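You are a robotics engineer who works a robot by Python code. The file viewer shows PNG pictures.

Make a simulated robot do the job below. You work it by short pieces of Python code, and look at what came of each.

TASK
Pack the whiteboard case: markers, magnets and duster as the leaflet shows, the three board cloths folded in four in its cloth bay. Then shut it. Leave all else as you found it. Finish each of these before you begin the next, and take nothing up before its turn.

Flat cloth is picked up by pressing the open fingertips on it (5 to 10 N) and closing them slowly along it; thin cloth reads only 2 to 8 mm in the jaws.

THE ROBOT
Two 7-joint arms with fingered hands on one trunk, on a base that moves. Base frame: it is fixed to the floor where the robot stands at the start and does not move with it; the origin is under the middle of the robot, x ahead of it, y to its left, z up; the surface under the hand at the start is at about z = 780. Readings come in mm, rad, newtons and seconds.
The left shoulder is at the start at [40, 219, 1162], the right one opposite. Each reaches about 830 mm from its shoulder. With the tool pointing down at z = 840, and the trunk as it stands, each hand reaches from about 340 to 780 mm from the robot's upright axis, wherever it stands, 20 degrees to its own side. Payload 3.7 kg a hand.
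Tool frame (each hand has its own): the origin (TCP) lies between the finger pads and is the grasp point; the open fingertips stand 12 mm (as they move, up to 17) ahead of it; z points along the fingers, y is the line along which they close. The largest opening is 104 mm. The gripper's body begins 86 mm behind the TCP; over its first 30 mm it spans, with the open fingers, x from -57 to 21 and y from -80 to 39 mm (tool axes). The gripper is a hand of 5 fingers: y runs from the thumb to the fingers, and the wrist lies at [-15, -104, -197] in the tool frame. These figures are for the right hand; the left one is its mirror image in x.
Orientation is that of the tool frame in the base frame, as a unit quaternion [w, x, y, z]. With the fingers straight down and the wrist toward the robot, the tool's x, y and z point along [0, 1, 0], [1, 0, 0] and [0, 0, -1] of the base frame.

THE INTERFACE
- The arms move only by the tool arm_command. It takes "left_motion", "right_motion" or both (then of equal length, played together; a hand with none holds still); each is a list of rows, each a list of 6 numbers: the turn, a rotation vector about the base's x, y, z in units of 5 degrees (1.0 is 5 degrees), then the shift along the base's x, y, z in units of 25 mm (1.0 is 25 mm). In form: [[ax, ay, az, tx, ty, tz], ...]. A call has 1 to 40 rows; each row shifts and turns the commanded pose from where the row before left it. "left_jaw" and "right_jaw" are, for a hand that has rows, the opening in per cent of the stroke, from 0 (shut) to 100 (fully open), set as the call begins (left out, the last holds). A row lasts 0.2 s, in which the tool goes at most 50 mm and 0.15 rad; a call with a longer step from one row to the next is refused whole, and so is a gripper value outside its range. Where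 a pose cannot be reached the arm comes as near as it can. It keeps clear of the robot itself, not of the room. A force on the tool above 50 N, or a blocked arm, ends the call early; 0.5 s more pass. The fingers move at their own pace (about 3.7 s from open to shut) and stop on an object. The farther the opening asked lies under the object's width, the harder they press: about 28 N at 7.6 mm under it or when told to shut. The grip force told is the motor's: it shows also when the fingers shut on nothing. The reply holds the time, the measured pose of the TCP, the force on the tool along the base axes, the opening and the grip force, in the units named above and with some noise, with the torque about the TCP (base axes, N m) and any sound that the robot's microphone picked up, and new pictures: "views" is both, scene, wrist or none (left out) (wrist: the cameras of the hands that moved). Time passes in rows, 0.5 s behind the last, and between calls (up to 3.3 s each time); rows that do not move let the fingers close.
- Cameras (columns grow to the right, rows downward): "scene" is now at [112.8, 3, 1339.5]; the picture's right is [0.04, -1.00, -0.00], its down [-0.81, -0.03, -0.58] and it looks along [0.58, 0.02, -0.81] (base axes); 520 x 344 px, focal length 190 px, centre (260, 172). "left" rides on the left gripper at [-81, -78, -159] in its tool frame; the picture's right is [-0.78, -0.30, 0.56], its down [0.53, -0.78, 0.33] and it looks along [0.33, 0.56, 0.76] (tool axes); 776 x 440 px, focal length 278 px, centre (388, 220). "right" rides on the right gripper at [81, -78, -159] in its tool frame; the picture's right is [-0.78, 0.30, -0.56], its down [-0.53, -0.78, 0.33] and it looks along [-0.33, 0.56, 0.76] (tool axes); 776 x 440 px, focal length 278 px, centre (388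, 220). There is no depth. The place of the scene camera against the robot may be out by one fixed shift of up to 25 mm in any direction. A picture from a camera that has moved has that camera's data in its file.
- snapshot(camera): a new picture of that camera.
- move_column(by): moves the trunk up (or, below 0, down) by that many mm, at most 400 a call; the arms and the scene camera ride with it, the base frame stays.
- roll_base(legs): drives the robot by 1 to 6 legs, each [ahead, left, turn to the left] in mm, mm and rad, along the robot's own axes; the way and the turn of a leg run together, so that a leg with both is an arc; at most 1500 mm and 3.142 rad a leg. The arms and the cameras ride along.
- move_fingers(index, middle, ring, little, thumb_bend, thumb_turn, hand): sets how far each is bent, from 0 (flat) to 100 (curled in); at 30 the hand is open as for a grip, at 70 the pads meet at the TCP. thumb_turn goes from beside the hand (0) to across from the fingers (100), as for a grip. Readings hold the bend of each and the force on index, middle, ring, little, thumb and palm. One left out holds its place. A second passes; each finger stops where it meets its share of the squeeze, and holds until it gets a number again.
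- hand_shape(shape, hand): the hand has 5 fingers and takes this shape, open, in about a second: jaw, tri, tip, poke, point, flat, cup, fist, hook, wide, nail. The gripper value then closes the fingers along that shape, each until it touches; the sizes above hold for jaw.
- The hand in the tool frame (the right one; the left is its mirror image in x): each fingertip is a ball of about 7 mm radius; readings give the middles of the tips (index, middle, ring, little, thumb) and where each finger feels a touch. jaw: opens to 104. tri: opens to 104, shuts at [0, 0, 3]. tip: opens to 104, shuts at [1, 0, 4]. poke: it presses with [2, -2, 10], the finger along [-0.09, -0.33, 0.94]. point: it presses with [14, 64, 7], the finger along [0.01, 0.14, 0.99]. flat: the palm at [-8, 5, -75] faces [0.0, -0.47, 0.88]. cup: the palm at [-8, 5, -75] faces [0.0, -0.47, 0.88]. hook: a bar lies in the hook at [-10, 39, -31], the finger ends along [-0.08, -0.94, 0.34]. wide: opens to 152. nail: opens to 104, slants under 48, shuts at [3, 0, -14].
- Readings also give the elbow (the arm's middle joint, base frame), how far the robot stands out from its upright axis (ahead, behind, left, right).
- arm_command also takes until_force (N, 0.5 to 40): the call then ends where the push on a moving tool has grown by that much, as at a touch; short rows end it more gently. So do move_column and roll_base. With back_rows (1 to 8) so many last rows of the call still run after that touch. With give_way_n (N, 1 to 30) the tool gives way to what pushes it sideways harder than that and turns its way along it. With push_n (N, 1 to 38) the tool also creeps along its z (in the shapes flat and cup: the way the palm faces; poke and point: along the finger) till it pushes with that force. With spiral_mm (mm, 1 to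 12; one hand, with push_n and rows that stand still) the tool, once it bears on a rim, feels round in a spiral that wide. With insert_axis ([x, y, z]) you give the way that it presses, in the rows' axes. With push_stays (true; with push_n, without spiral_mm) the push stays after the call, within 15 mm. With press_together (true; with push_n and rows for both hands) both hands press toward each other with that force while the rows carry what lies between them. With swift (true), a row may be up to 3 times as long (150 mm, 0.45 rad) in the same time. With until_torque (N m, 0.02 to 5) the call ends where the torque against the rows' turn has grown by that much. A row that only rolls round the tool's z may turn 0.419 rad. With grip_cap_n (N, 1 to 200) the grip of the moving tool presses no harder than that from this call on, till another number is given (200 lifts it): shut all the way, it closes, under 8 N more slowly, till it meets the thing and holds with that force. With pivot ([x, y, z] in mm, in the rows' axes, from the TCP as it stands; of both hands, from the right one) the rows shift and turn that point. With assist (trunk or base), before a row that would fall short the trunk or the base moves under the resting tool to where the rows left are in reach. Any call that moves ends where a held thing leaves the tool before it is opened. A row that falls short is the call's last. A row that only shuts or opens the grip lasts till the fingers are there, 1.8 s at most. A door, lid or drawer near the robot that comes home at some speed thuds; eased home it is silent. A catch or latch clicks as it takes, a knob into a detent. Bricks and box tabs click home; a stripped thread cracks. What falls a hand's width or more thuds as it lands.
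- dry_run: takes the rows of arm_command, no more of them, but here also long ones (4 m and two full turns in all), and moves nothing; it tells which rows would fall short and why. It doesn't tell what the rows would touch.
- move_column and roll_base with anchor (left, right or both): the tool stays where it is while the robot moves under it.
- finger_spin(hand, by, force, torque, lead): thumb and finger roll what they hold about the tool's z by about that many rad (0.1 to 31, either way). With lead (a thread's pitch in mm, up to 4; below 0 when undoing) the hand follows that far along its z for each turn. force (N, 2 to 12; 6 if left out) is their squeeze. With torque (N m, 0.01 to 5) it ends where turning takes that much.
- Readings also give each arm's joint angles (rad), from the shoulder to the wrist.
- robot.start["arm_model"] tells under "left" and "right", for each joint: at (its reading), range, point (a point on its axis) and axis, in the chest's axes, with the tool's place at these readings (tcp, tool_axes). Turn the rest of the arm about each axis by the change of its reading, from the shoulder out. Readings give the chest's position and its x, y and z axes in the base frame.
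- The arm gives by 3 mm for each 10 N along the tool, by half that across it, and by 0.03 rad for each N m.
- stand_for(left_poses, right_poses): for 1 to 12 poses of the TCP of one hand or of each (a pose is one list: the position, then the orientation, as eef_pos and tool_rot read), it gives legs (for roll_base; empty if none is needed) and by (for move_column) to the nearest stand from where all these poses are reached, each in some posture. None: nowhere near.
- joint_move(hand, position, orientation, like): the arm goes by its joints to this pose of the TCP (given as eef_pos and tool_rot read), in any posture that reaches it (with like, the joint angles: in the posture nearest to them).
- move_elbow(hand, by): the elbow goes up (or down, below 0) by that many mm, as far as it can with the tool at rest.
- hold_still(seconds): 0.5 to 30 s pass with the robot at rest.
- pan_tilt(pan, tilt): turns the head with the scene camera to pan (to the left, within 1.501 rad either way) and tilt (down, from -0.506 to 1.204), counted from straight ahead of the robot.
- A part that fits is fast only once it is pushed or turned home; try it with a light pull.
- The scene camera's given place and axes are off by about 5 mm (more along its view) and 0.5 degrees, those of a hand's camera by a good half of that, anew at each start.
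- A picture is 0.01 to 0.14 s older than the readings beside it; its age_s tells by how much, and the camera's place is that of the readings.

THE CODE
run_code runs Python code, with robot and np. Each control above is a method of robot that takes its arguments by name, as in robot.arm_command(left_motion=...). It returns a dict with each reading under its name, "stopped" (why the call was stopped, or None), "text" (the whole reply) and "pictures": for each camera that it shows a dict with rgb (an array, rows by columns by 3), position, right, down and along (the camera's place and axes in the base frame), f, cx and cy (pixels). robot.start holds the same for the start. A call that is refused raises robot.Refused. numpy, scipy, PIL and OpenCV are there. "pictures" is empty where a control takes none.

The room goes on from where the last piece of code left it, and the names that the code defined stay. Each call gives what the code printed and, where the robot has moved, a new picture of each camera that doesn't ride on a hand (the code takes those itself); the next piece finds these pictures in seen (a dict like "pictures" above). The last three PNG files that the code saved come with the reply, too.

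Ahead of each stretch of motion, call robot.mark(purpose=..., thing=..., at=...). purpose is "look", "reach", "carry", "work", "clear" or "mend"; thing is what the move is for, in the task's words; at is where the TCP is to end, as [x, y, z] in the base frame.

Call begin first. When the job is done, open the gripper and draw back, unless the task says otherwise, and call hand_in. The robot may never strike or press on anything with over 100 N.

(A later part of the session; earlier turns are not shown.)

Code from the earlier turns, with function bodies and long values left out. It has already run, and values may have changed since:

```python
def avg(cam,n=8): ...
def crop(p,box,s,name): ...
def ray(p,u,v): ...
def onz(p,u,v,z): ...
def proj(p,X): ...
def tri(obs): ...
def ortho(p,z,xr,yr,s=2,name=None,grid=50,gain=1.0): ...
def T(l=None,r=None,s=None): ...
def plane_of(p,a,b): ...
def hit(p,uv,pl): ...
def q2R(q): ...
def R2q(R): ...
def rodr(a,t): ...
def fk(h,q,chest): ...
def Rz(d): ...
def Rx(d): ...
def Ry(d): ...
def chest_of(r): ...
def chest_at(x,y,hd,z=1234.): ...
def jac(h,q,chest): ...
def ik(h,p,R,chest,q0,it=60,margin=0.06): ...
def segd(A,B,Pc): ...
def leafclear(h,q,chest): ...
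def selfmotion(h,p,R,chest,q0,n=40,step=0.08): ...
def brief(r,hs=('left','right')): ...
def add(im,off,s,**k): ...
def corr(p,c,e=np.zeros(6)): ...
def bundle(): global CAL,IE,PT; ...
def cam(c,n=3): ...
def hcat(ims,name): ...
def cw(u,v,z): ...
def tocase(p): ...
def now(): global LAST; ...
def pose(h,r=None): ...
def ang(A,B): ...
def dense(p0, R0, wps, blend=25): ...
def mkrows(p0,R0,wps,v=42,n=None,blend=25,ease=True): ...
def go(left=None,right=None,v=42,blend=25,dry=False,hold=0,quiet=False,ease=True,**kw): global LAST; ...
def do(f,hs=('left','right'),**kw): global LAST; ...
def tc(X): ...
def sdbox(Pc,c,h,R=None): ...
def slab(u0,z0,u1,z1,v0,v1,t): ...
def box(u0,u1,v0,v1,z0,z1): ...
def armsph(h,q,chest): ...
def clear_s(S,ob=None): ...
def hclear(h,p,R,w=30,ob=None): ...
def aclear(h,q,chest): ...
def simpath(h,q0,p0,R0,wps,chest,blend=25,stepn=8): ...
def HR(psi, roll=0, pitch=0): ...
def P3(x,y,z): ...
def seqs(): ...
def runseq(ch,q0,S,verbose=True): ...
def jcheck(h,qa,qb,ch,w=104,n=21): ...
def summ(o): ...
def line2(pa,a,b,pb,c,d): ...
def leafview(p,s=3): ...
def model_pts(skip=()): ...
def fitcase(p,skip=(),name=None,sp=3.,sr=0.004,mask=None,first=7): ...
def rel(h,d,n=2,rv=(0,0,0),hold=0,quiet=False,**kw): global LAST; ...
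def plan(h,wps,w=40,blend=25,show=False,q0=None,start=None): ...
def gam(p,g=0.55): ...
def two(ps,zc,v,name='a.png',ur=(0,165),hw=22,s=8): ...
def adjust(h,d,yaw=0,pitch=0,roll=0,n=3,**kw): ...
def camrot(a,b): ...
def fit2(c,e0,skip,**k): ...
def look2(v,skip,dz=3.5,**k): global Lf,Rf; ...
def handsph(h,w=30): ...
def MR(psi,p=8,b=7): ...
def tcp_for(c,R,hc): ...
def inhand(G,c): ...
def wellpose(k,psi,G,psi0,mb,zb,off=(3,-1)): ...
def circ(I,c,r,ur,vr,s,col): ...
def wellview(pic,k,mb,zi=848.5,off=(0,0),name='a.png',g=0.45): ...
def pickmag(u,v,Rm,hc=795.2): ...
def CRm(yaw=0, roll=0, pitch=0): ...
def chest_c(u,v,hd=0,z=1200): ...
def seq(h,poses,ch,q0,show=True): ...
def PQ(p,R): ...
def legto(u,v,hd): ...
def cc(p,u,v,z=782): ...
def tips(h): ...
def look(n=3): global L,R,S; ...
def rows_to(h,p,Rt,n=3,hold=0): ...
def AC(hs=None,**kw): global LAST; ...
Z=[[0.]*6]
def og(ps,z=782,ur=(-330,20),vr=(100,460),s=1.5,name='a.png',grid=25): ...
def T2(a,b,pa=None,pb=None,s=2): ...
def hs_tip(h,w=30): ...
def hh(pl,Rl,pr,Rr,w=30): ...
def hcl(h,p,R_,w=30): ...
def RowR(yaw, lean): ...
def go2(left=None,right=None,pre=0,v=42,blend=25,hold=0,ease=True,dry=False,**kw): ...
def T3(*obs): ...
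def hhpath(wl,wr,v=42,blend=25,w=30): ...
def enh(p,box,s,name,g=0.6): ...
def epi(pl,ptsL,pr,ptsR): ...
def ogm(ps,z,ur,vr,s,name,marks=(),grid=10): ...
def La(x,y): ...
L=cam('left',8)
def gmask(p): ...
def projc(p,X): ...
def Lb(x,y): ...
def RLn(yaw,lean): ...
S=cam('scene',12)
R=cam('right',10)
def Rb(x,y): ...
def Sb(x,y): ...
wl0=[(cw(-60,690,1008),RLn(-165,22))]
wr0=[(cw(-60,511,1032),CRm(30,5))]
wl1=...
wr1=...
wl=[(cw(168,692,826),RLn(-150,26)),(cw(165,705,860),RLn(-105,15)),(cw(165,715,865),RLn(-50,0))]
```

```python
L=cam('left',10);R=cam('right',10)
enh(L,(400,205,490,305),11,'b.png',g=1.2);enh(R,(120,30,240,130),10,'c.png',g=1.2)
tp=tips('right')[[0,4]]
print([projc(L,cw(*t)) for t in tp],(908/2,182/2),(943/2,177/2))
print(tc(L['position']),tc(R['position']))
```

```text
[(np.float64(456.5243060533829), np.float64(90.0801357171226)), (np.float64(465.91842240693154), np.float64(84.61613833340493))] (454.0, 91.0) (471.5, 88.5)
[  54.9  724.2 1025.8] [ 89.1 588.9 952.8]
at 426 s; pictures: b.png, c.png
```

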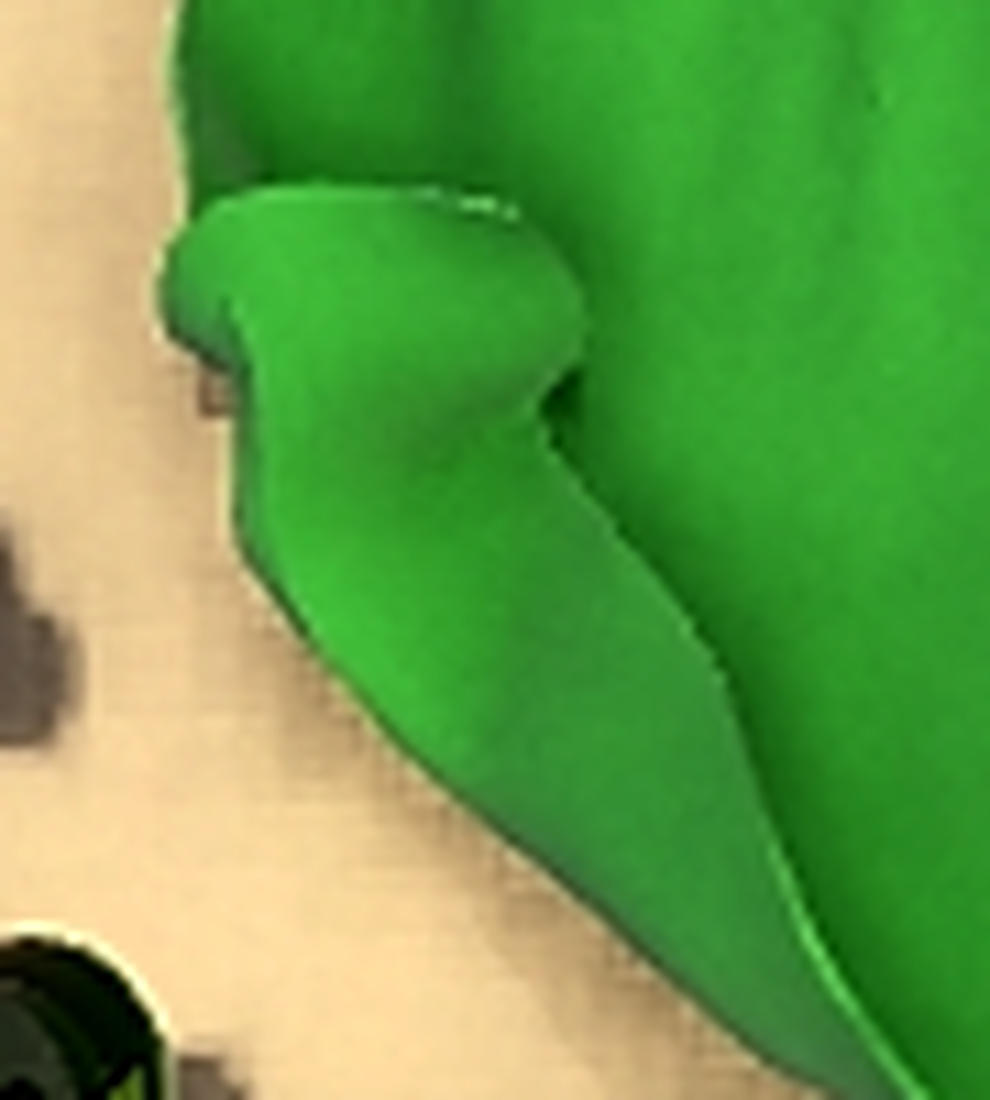

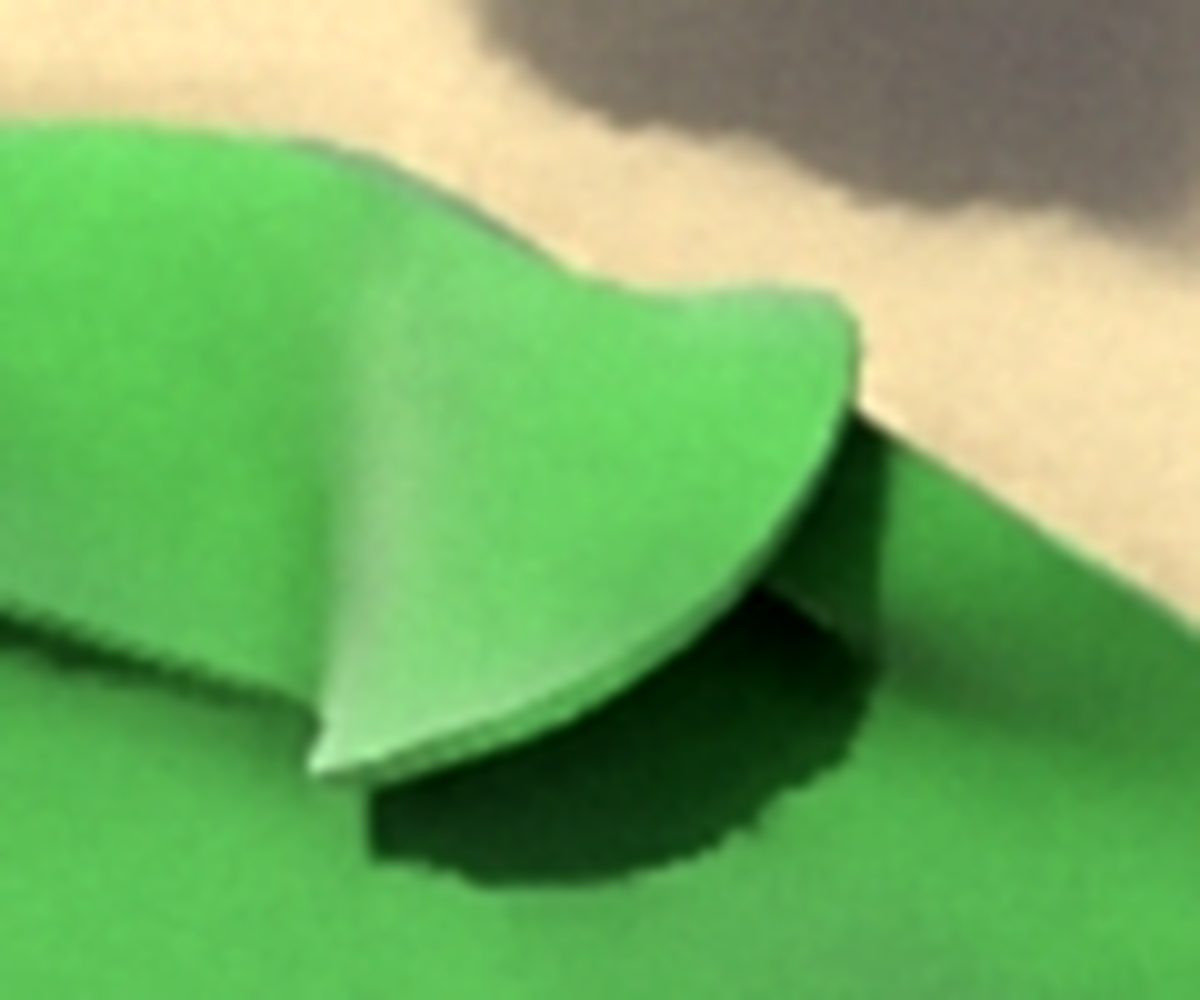

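```python
def Lb(x,y): return (400+x/11-0.5,205+y/11-0.5)
def Rb(x,y): return (120+x/10-0.5,30+y/10-0.5)
Rc=dict(R);Rc['position']=np.array(R['position'])+(cw(-4.5,0,0)-cw(0,0,0))
print('tip',T3((L,*Lb(585,325)),(Rc,*Rb(312,772))))
eR=[Rb(*p) for p in [(312,772),(400,765),(550,705),(700,615),(800,490),(855,370),(835,298),(750,288),(600,285)]]
for o in epi(L,[Lb(*p) for p in [(565,260),(510,210),(420,190),(320,182),(220,200),(165,270)]],Rc,eR):print(o)
eR=[Rb(*p) for p in [(312,772),(320,715),(150,670),(0,610),(-300,520),(-700,330),(-1100,150)]]
for o in epi(L,[Lb(*p) for p in [(540,420),(620,540),(720,670),(780,860)]],Rc,eR):print('side',o)
print('apex',T3((L,*Lb(245,545)),(Rc,*Rb(330,150))),T3((L,*Lb(238,375)),(Rc,*Rb(600,285))))
```

```text
tip (array([160.3, 665.7, 790.5]), [1.3, 1.3])
([162.3, 661.6, 796.2], 0.0, 33)
([165.7, 659.4, 801.3], 0.0, 51)
([172.8, 659.3, 804.0], 0.1, 73)
([171.9, 664.8, 822.0], 0.0, 195)
([185.4, 665.0, 813.7], 0.0, 140)
([192.2, 670.1, 806.7], 0.9, 147)
side ([166.8, 672.4, 781.4], 1.0, 33)
side ([158.6, 681.4, 780.8], 0.0, 93)
side ([144.3, 691.7, 789.6], 0.0, 151)
side ([135.6, 705.4, 791.9], 0.0, 199)
apex (array([183.5, 690.5, 795.9]), [1.3, 1.3]) (array([185.4, 677.1, 801.8]), [0.9, 0.9])
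at 426 s; pictures: none, as the robot has not moved
```

```python
RL6=CRm(-72)
wl=[(cw(170,678,835),RL6),(cw(171,671,800),RL6)]
plan('left',wl);print([hh(*a,*pose('right'),30)[0] for a in wl])
robot.mark(purpose='reach',thing='green board cloth',at=list(cw(171,671,796)))
r=go2(wl,None,v=22,left_jaw=31)
print(tips('left')[[0,4]])
look(5)
enh(L,(350,215,470,335),8,'b.png',g=1.0);enh(R,(110,10,260,140),7,'c.png',g=1.0)
```

```text
left fail 0 arm (140.9, 'wallB', 17) hand (105.9, 'wallB', 9) @16/18 lim 0.92 j4 jump 0.05 min|q6| 0.81 q [1.13, 0.61, -1.39, 0.96, 1.93, -0.96, -1.18] elbow [ 519.  873. 1080.]
[75.2, 78.7]
t=428.5 stopped=None base=[189.2, 522.2, -0.114] chest=[193.0, 522.5, 1194.0]
 left pos=[784.8, 659.3, 799.0] F=[-0.3, 0.1, -0.2] w=32.5 gf=0.1 ff=[0.1, 0.0, 0.0, 0.0, 0.1, 0.0] elbow=[516.0, 874.0, 1083.1] q=[1.131, 0.621, -1.401, 0.977, 1.934, -0.951, -1.173]
 extra: {"left joints allow a turn about the tool's z of": [0.524, -0.524]}
[[177.8 649.5 795. ]
 [163.8 693.4 795.8]]
at 429 s; pictures: scene, r.png, b.png, c.png
```

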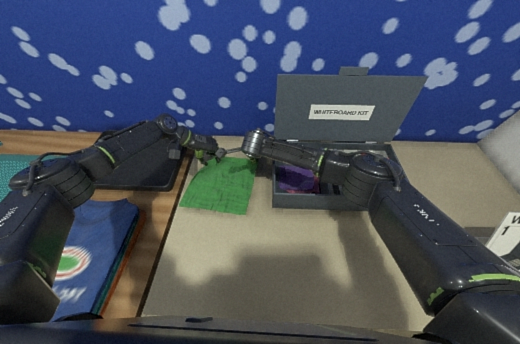

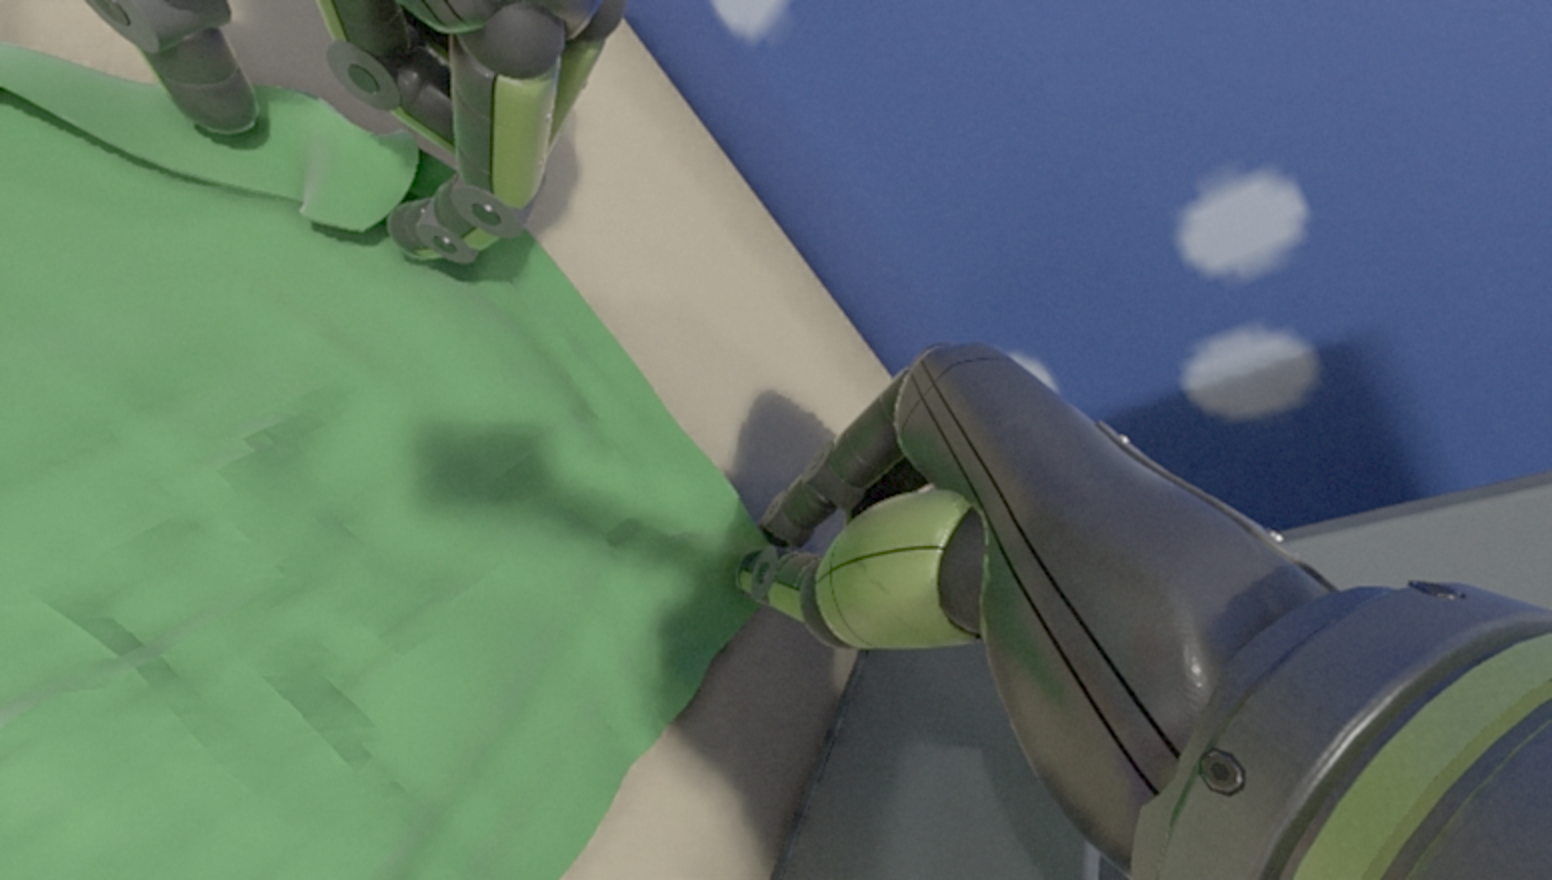

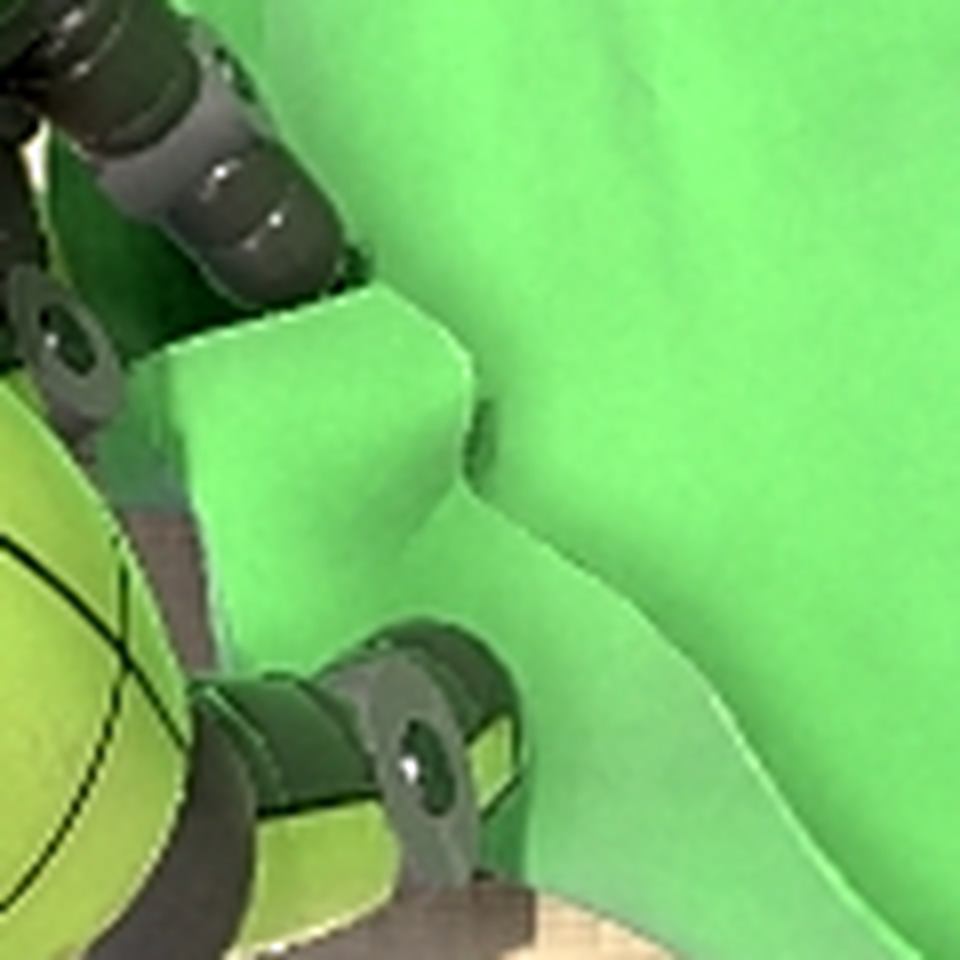

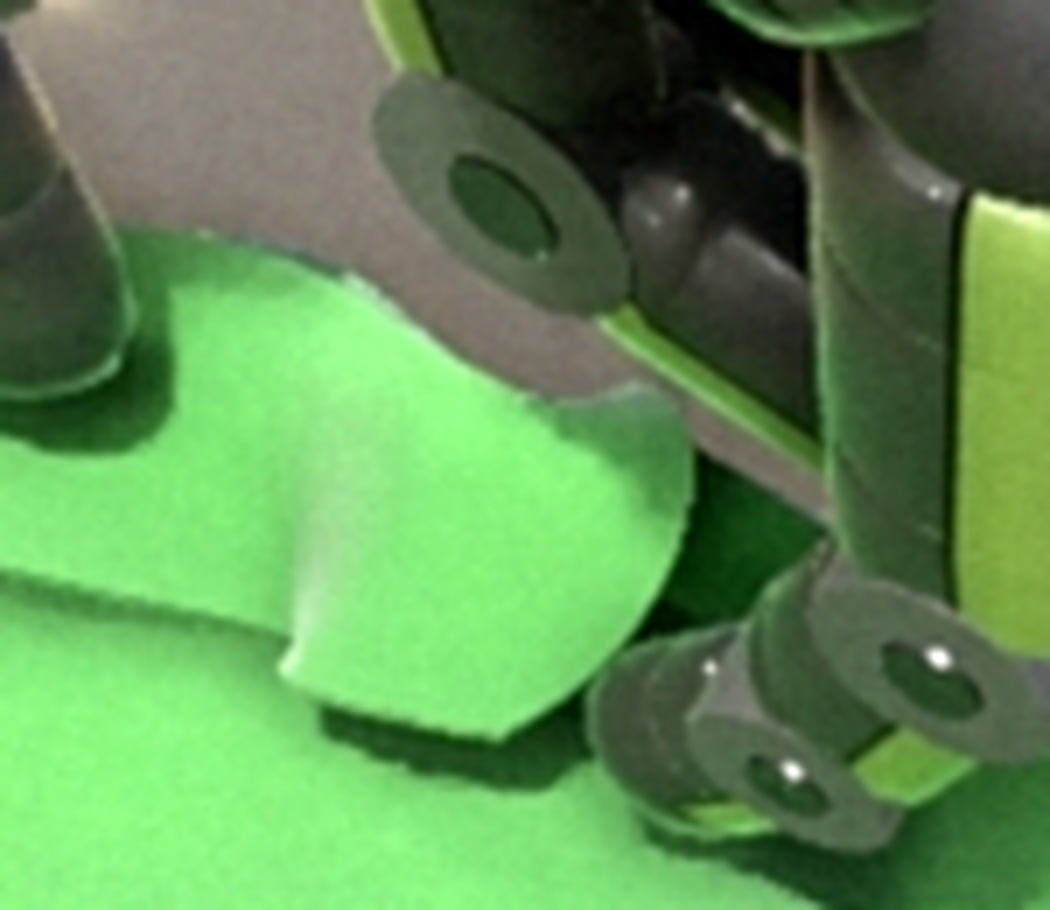

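```python
r=AC(left_motion=rows_to('left',cw(173,671,796),RL6,1,5),left_jaw=1,grip_cap_n=10)
print(tips('left')[[0,4]])
robot.mark(purpose='work',thing='green board cloth',at=list(cw(180,690,835)))
r=go2([(cw(175,675,815),RL6),(cw(178,688,835),CRm(-80))],None,v=12)
print(tips('left')[[0,4]])
look(5)
```

```text
t=430.2 stopped=None base=[189.2, 522.2, -0.114] chest=[193.0, 522.4, 1194.0]
 left pos=[786.3, 658.9, 796.6] F=[-0.3, 0.1, -0.1] w=0.0 gf=3.2 ff=[0.1, 0.1, 0.0, 0.1, 0.0, 0.1] elbow=[517.1, 871.9, 1080.9] q=[1.127, 0.613, -1.398, 0.962, 1.936, -0.951, -1.182]
 extra: {'left_mean force': [-0.21, 0.25, -0.19], 'right_mean force': [-0.44, -0.34, -0.06], "left joints allow a turn about the tool's z of": [0.349, -0.524]}
[[172.4 665.5 791.6]
 [169.8 679.7 792.7]]
t=432.6 stopped=None base=[189.2, 522.2, -0.114] chest=[193.0, 522.4, 1194.0]
 left pos=[794.2, 675.9, 834.8] F=[0.1, 0.6, -0.7] w=0.0 gf=9.9 ff=[0.0, 0.0, 0.0, 0.1, 0.0, 0.1] elbow=[526.0, 866.0, 1098.0] q=[1.194, 0.597, -1.354, 0.869, 1.967, -1.148, -1.335]
 extra: {"left joints allow a turn about the tool's z of": [0.349, -0.698]}
[[172.9 695.6 833.3]
 [185.8 685.8 836.4]]
at 434 s; pictures: scene, l.png, r.png
```

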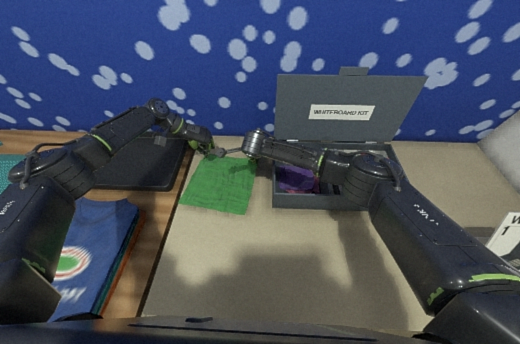

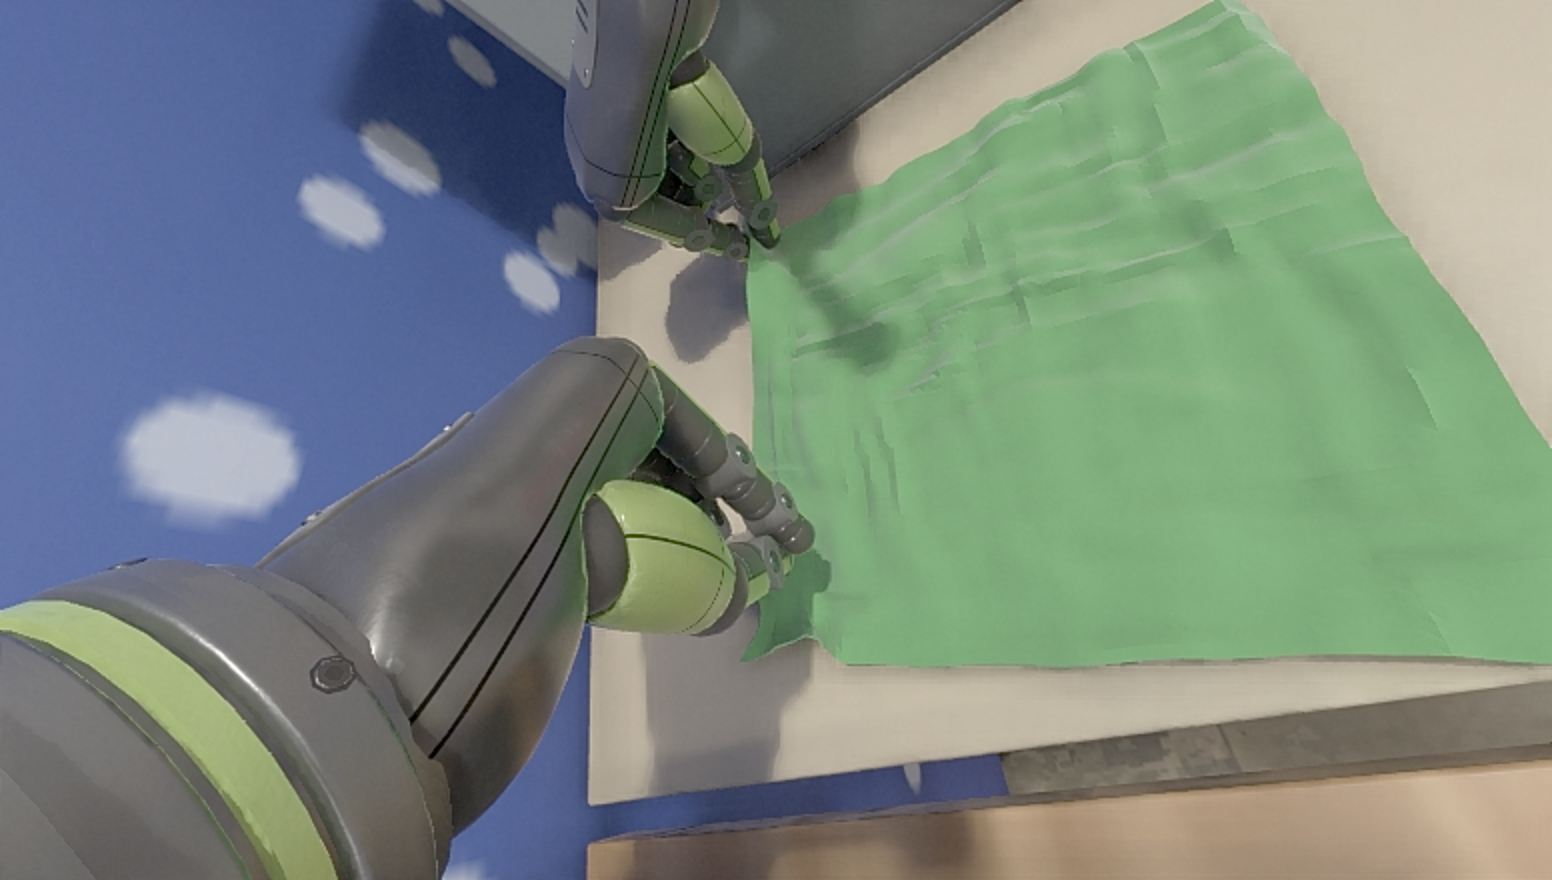

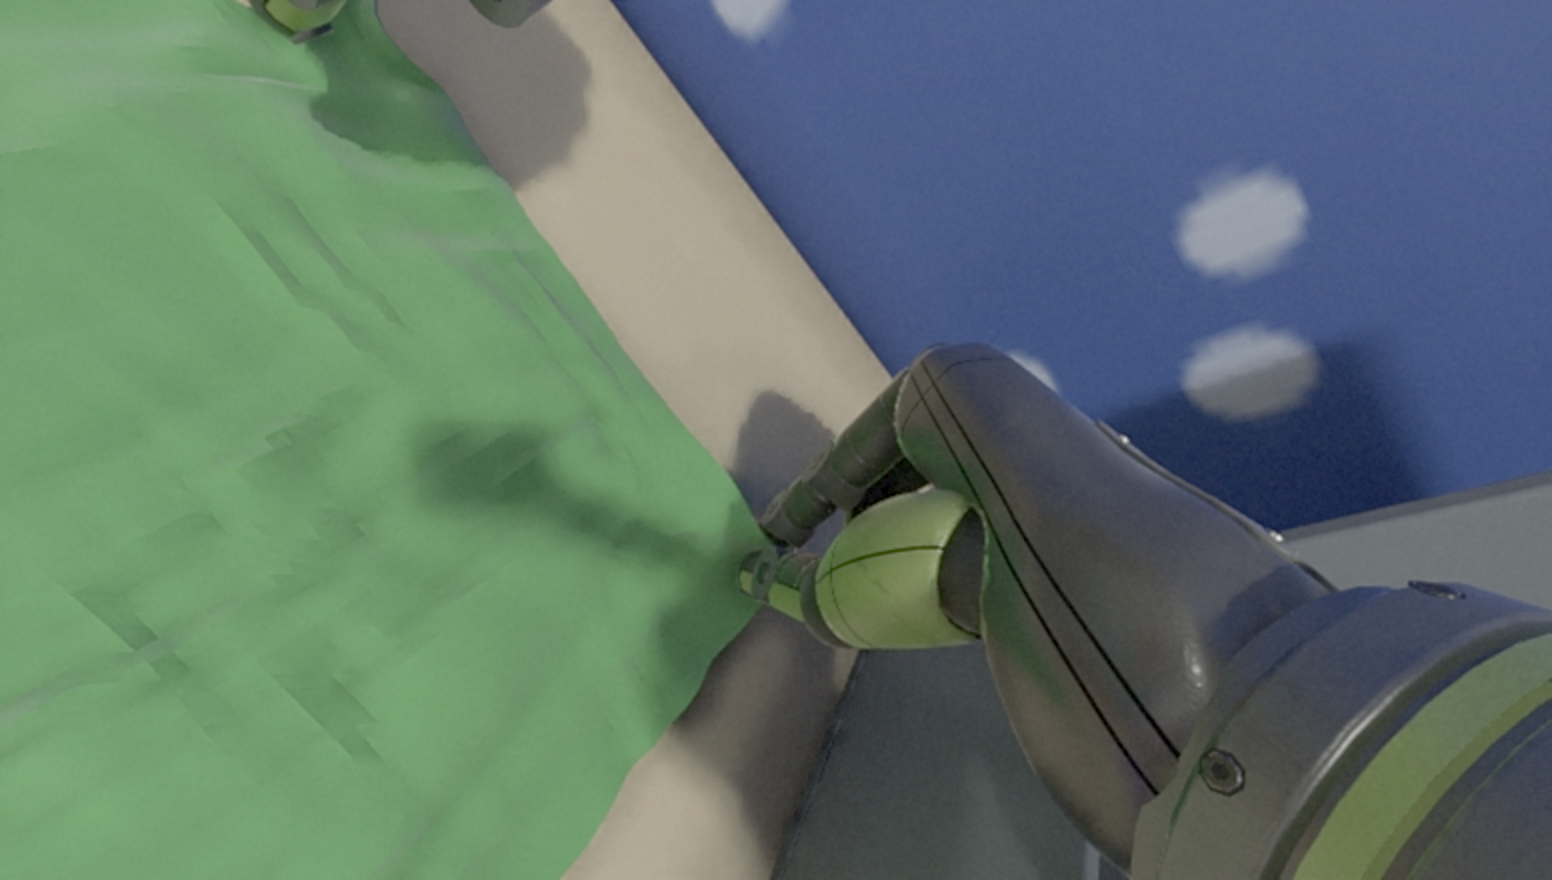

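```python
L=cam('left',10);S=cam('scene',8)
og([L,S],782,(140,260),(660,780),6,'a.png',grid=10)
enh(L,(350,250,450,350),10,'b.png',g=1.0)
og([L,S],783,(-80,260),(460,790),2.2,'c.png')
print(tc(L['position']))
Lg4=L
```

```text
[ 85.3 750.7 994.5]
at 434 s; pictures: a.png, b.png, c.png
```

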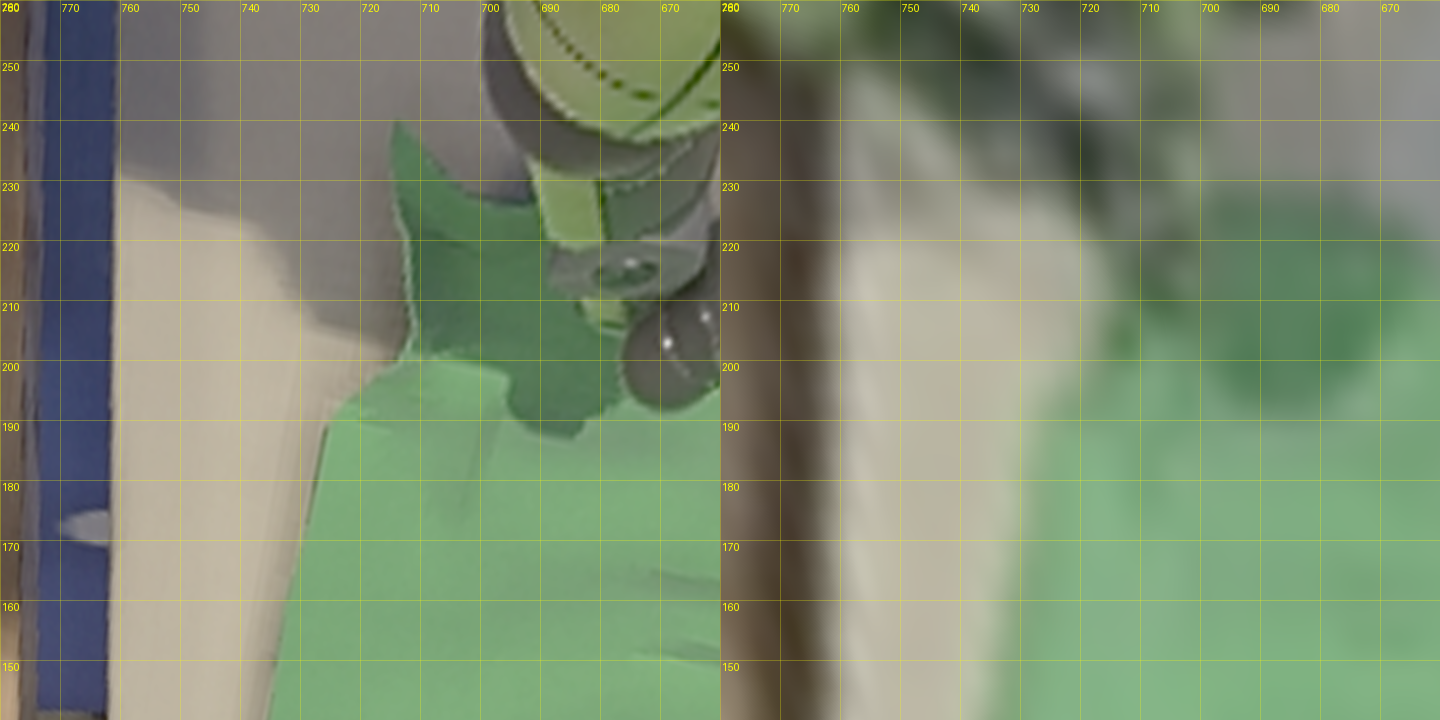

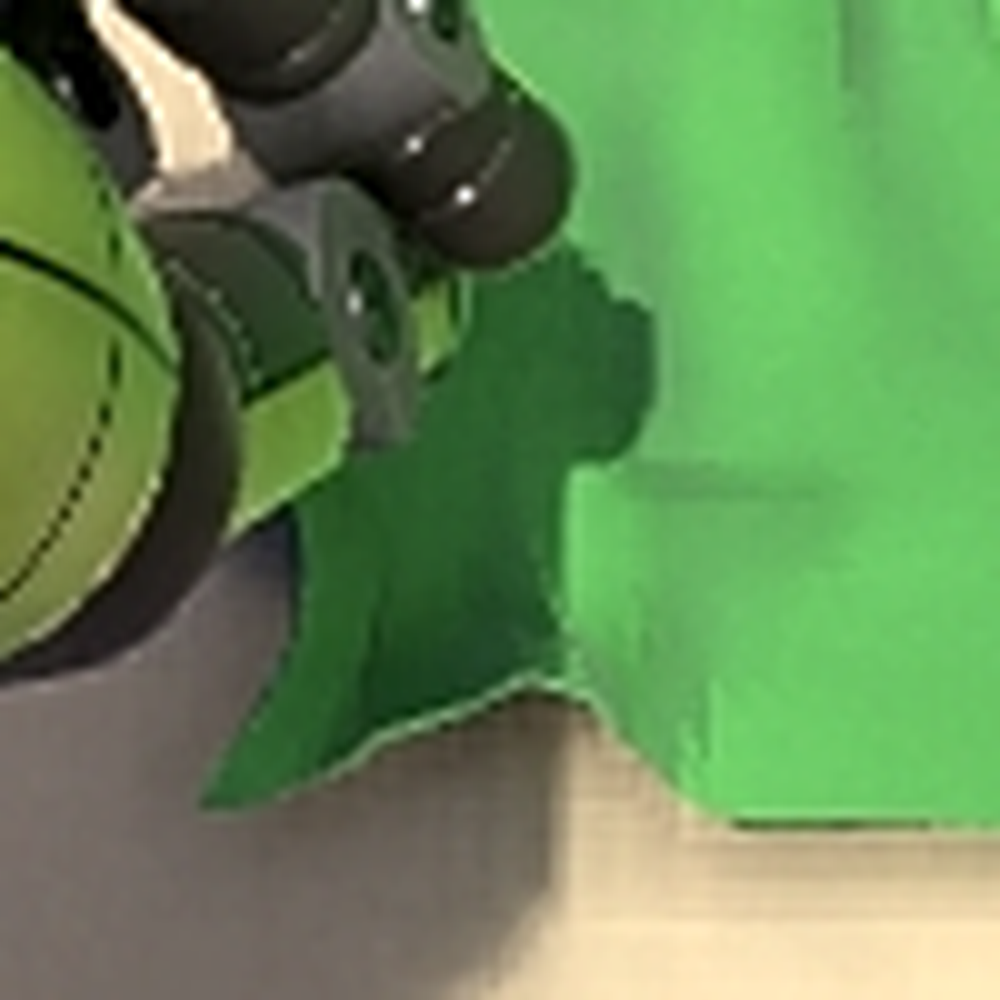

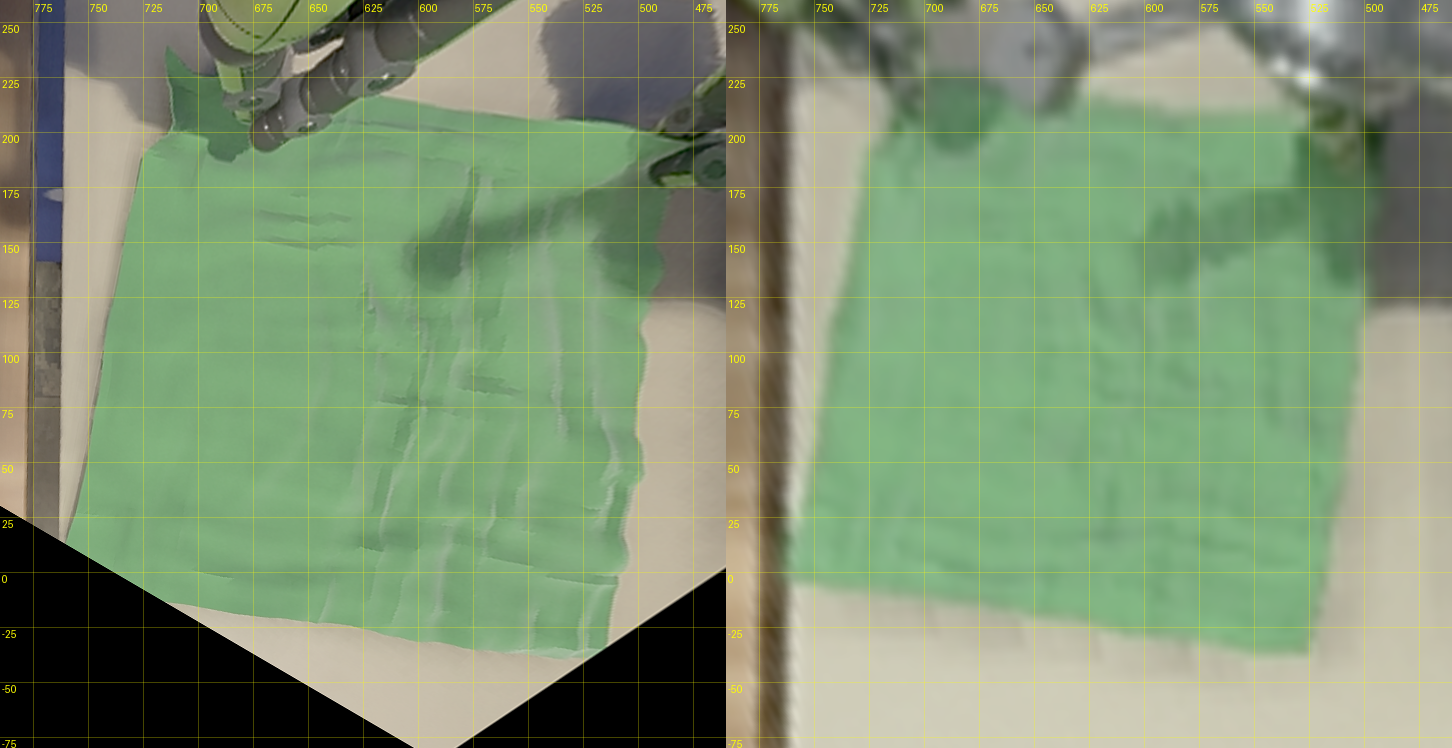

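```python
RL7=CRm(-40)
wl=[(cw(195,699,825),RL7),(cw(199,699,812),RL7)]
plan('left',wl);print([hh(*a,*pose('right'),30)[0] for a in wl],hh(cw(199,699,792),RL7,*pose('right'),30))
robot.mark(purpose='mend',thing='green board cloth',at=list(cw(199,699,793)))
r=go2(wl,None,v=22,left_jaw=31,hold=1)
print(tips('left')[[0,4]])
look(5)
ogm([L],782,(140,260),(650,770),7,'a.png',tips('left')[[0,4]])
```

```text
left fail 0 arm (120.7, 'wallB', 17) hand (80.0, 'wallB', 9) @25/26 lim 0.81 j4 jump 0.05 min|q6| 0.65 q [1.19, 0.72, -1.53, 1.15, 1.63, -0.65, -0.39] elbow [ 509.  902. 1101.]
[43.0, 39.3] (37.7, 22, 22)
t=437.9 stopped=None base=[189.2, 522.2, -0.114] chest=[192.9, 522.6, 1194.0]
 left pos=[815.8, 684.5, 813.0] F=[-0.2, 0.4, 0.0] w=30.8 gf=0.0 ff=[0.0, 0.0, 0.1, 0.0, 0.1, 0.0] elbow=[507.0, 904.0, 1103.1] q=[1.19, 0.731, -1.524, 1.162, 1.644, -0.649, -0.403]
 extra: {"left joints allow a turn about the tool's z of": [0.698, 0.0]}
[[217.4 683.8 808. ]
 [180.1 714.6 809.4]]
at 438 s; pictures: scene, l.png, r.png, a.png
```

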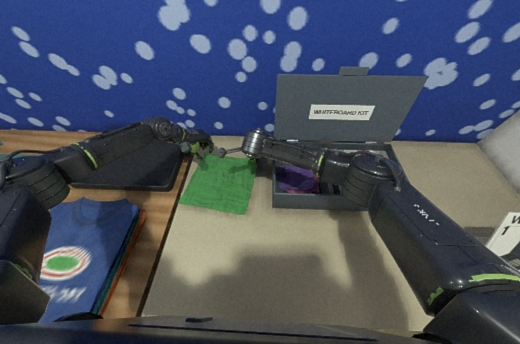

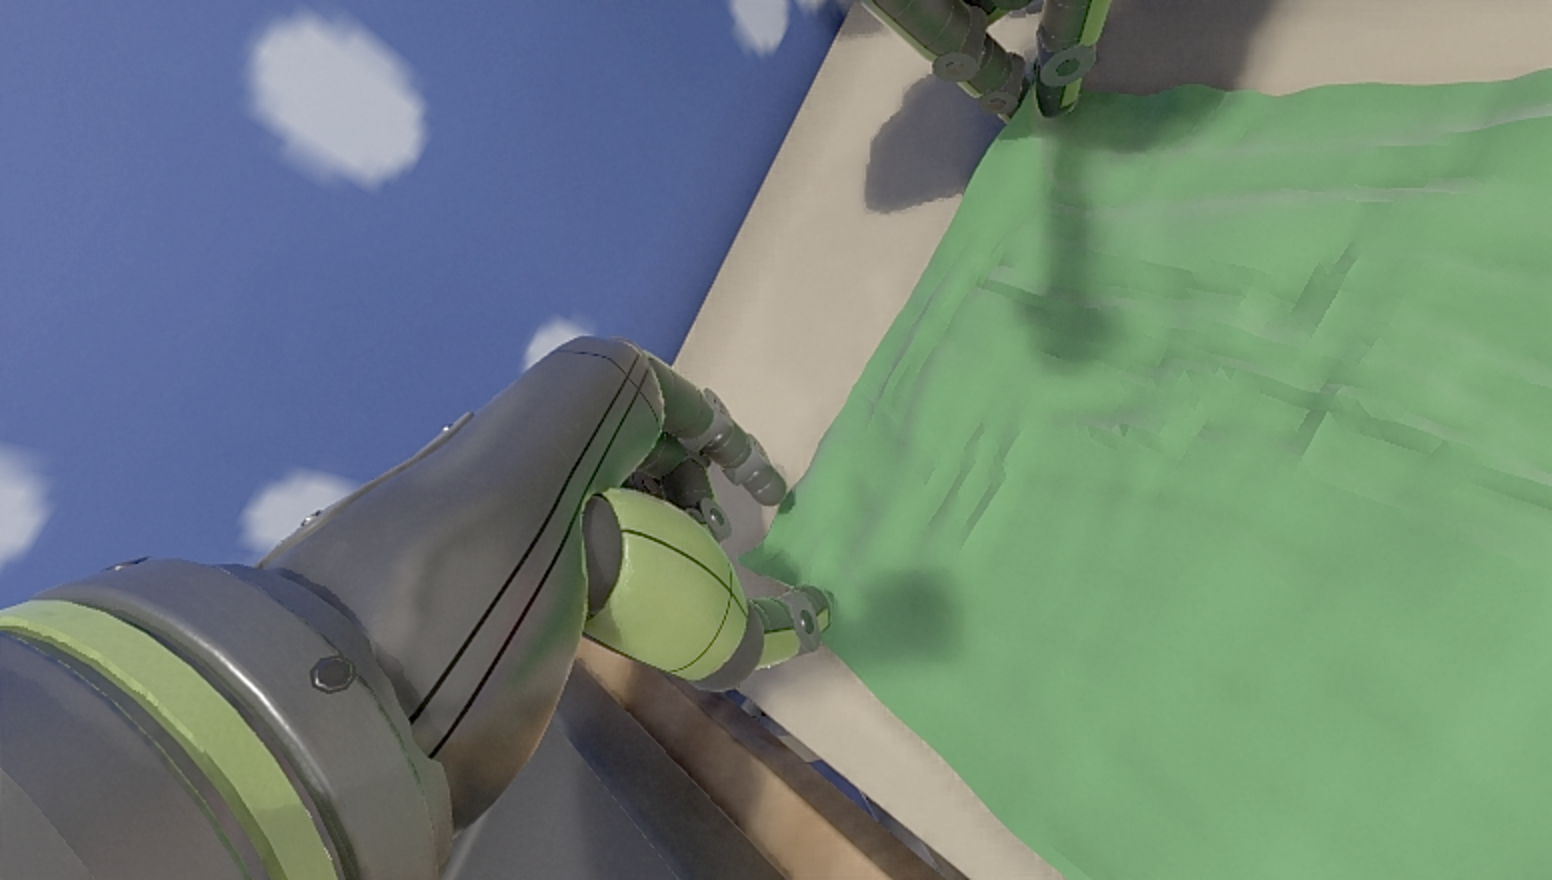

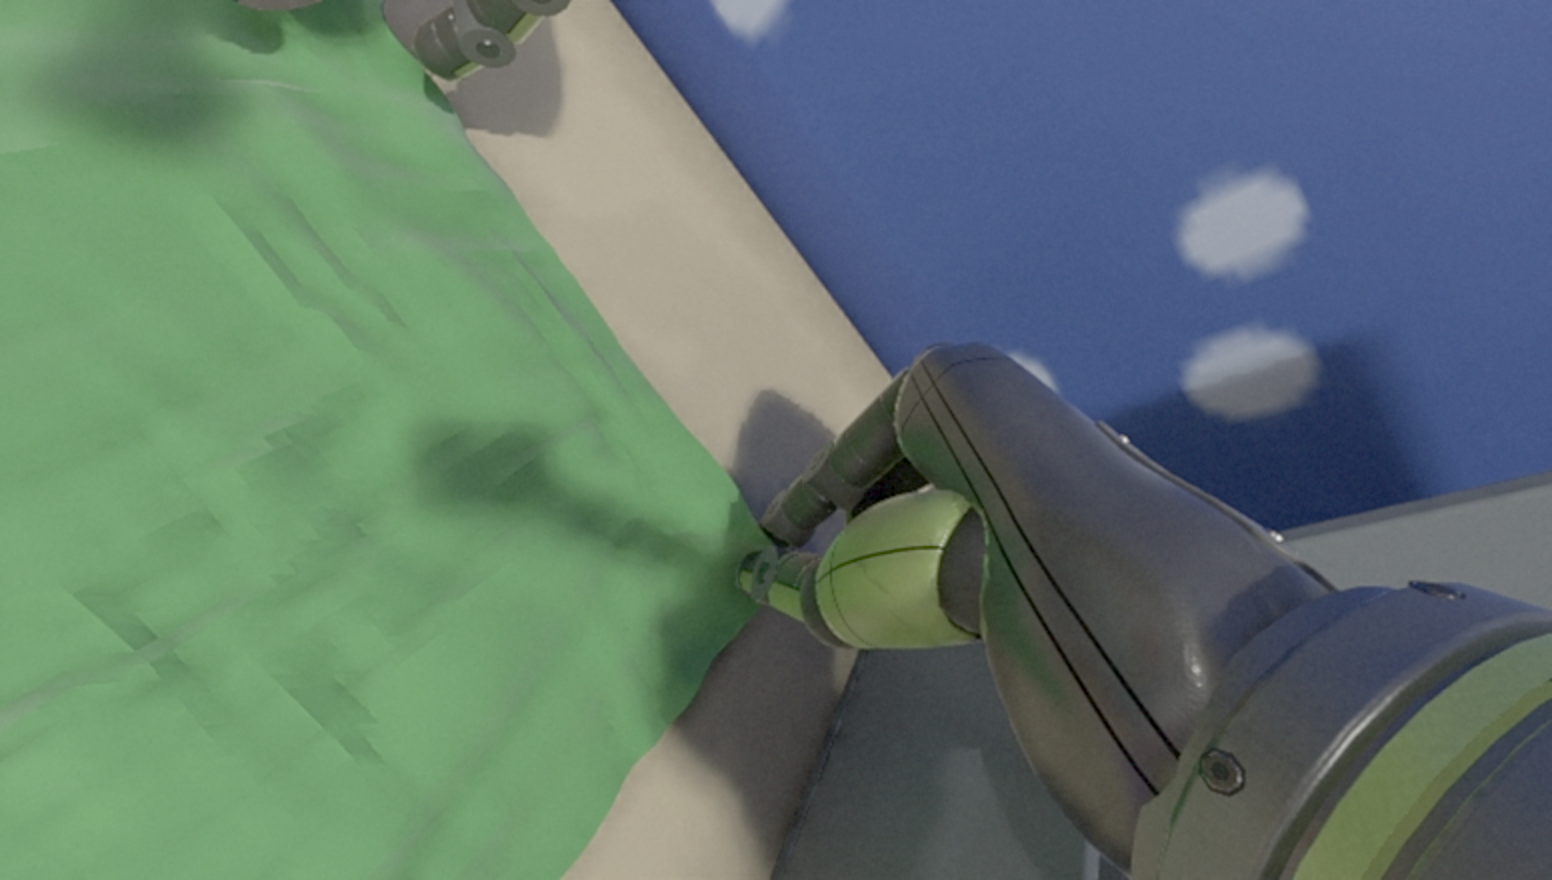

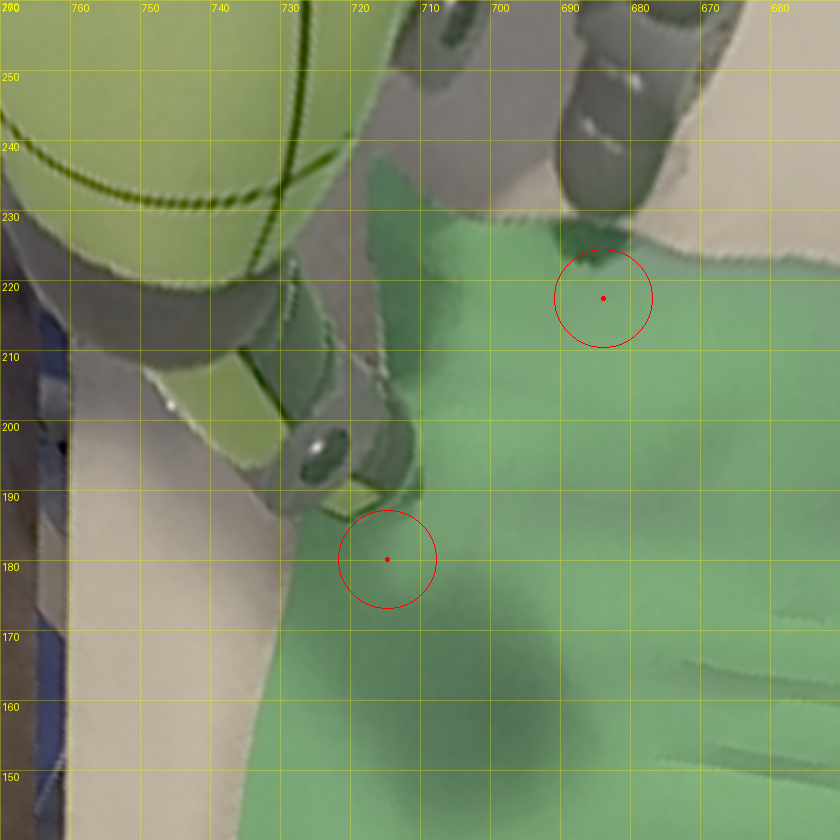

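```python
r=AC(left_motion=rows_to('left',cw(197.5,699,799),RL7,2,4),push_n=5)
r=AC(left_motion=Z*2,push_n=5,left_jaw=6,grip_cap_n=10)
print(tips('left')[[0,4]])
r=AC(left_motion=Z*3,push_n=3,left_jaw=0,grip_cap_n=5)
print(tips('left')[[0,4]])
robot.mark(purpose='work',thing='green board cloth',at=list(cw(192,699,815)))
r=go2([(cw(193,699,815),RL7)],None,v=10)
print(tips('left')[[0,4]])
look(4)
```

```text
t=439.6 stopped=None base=[189.1, 522.2, -0.114] chest=[192.1, 522.5, 1194.3]
 left pos=[814.9, 683.2, 791.6] F=[-0.8, 0.7, 5.0] w=33.9 gf=0.0 ff=[0.0, 0.0, 0.1, 0.0, 0.0, 0.0] elbow=[507.1, 895.9, 1092.0] q=[1.152, 0.702, -1.52, 1.117, 1.634, -0.62, -0.417]
 extra: {'left_mean force': [-0.28, 0.63, 2.83], 'right_mean force': [-0.4, -0.37, -0.08], "left joints allow a turn about the tool's z of": [0.698, 0.0]}
t=440.9 stopped=None base=[189.2, 522.2, -0.114] chest=[192.5, 522.5, 1194.2]
 left pos=[814.9, 683.3, 790.1] F=[-0.5, -0.3, 3.5] w=12.6 gf=10.3 ff=[0.0, 0.1, 0.0, 0.0, 0.0, 0.0] elbow=[507.0, 895.9, 1090.9] q=[1.147, 0.702, -1.518, 1.115, 1.637, -0.616, -0.422]
 extra: {'left_mean force': [-0.2, -0.14, 2.87], 'right_mean force': [-0.33, -0.02, -0.19], "left joints allow a turn about the tool's z of": [0.698, 0.0]}
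[[202.1 691.9 788.3]
 [191.4 703.3 788.9]]
t=441.8 stopped=None base=[189.1, 522.2, -0.114] chest=[192.6, 522.4, 1194.2]
 left pos=[814.7, 683.4, 790.4] F=[0.2, -0.4, 3.1] w=11.5 gf=5.3 ff=[0.1, 0.1, 0.0, 0.0, 0.0, 0.0] elbow=[507.0, 896.9, 1090.8] q=[1.148, 0.703, -1.518, 1.117, 1.635, -0.616, -0.421]
 extra: {'left_mean force': [-0.23, -0.23, 3.63], 'right_mean force': [-0.34, 0.06, -0.22], "left joints allow a turn about the tool's z of": [0.698, 0.0]}
[[201.9 692.  788.6]
 [190.6 703.6 788.9]]
t=443.0 stopped=None base=[189.1, 522.2, -0.114] chest=[193.1, 522.5, 1194.2]
 left pos=[810.0, 685.2, 813.0] F=[-0.1, 0.3, -0.5] w=6.6 gf=4.6 ff=[0.1, 0.0, 0.1, 0.1, 0.0, 0.1] elbow=[503.0, 909.0, 1102.9] q=[1.187, 0.749, -1.524, 1.204, 1.593, -0.648, -0.346]
 extra: {"left joints allow a turn about the tool's z of": [0.873, 0.0]}
[[196.7 693.3 810.8]
 [186.8 704.7 811.4]]
at 443 s; pictures: scene, l.png, r.png
```

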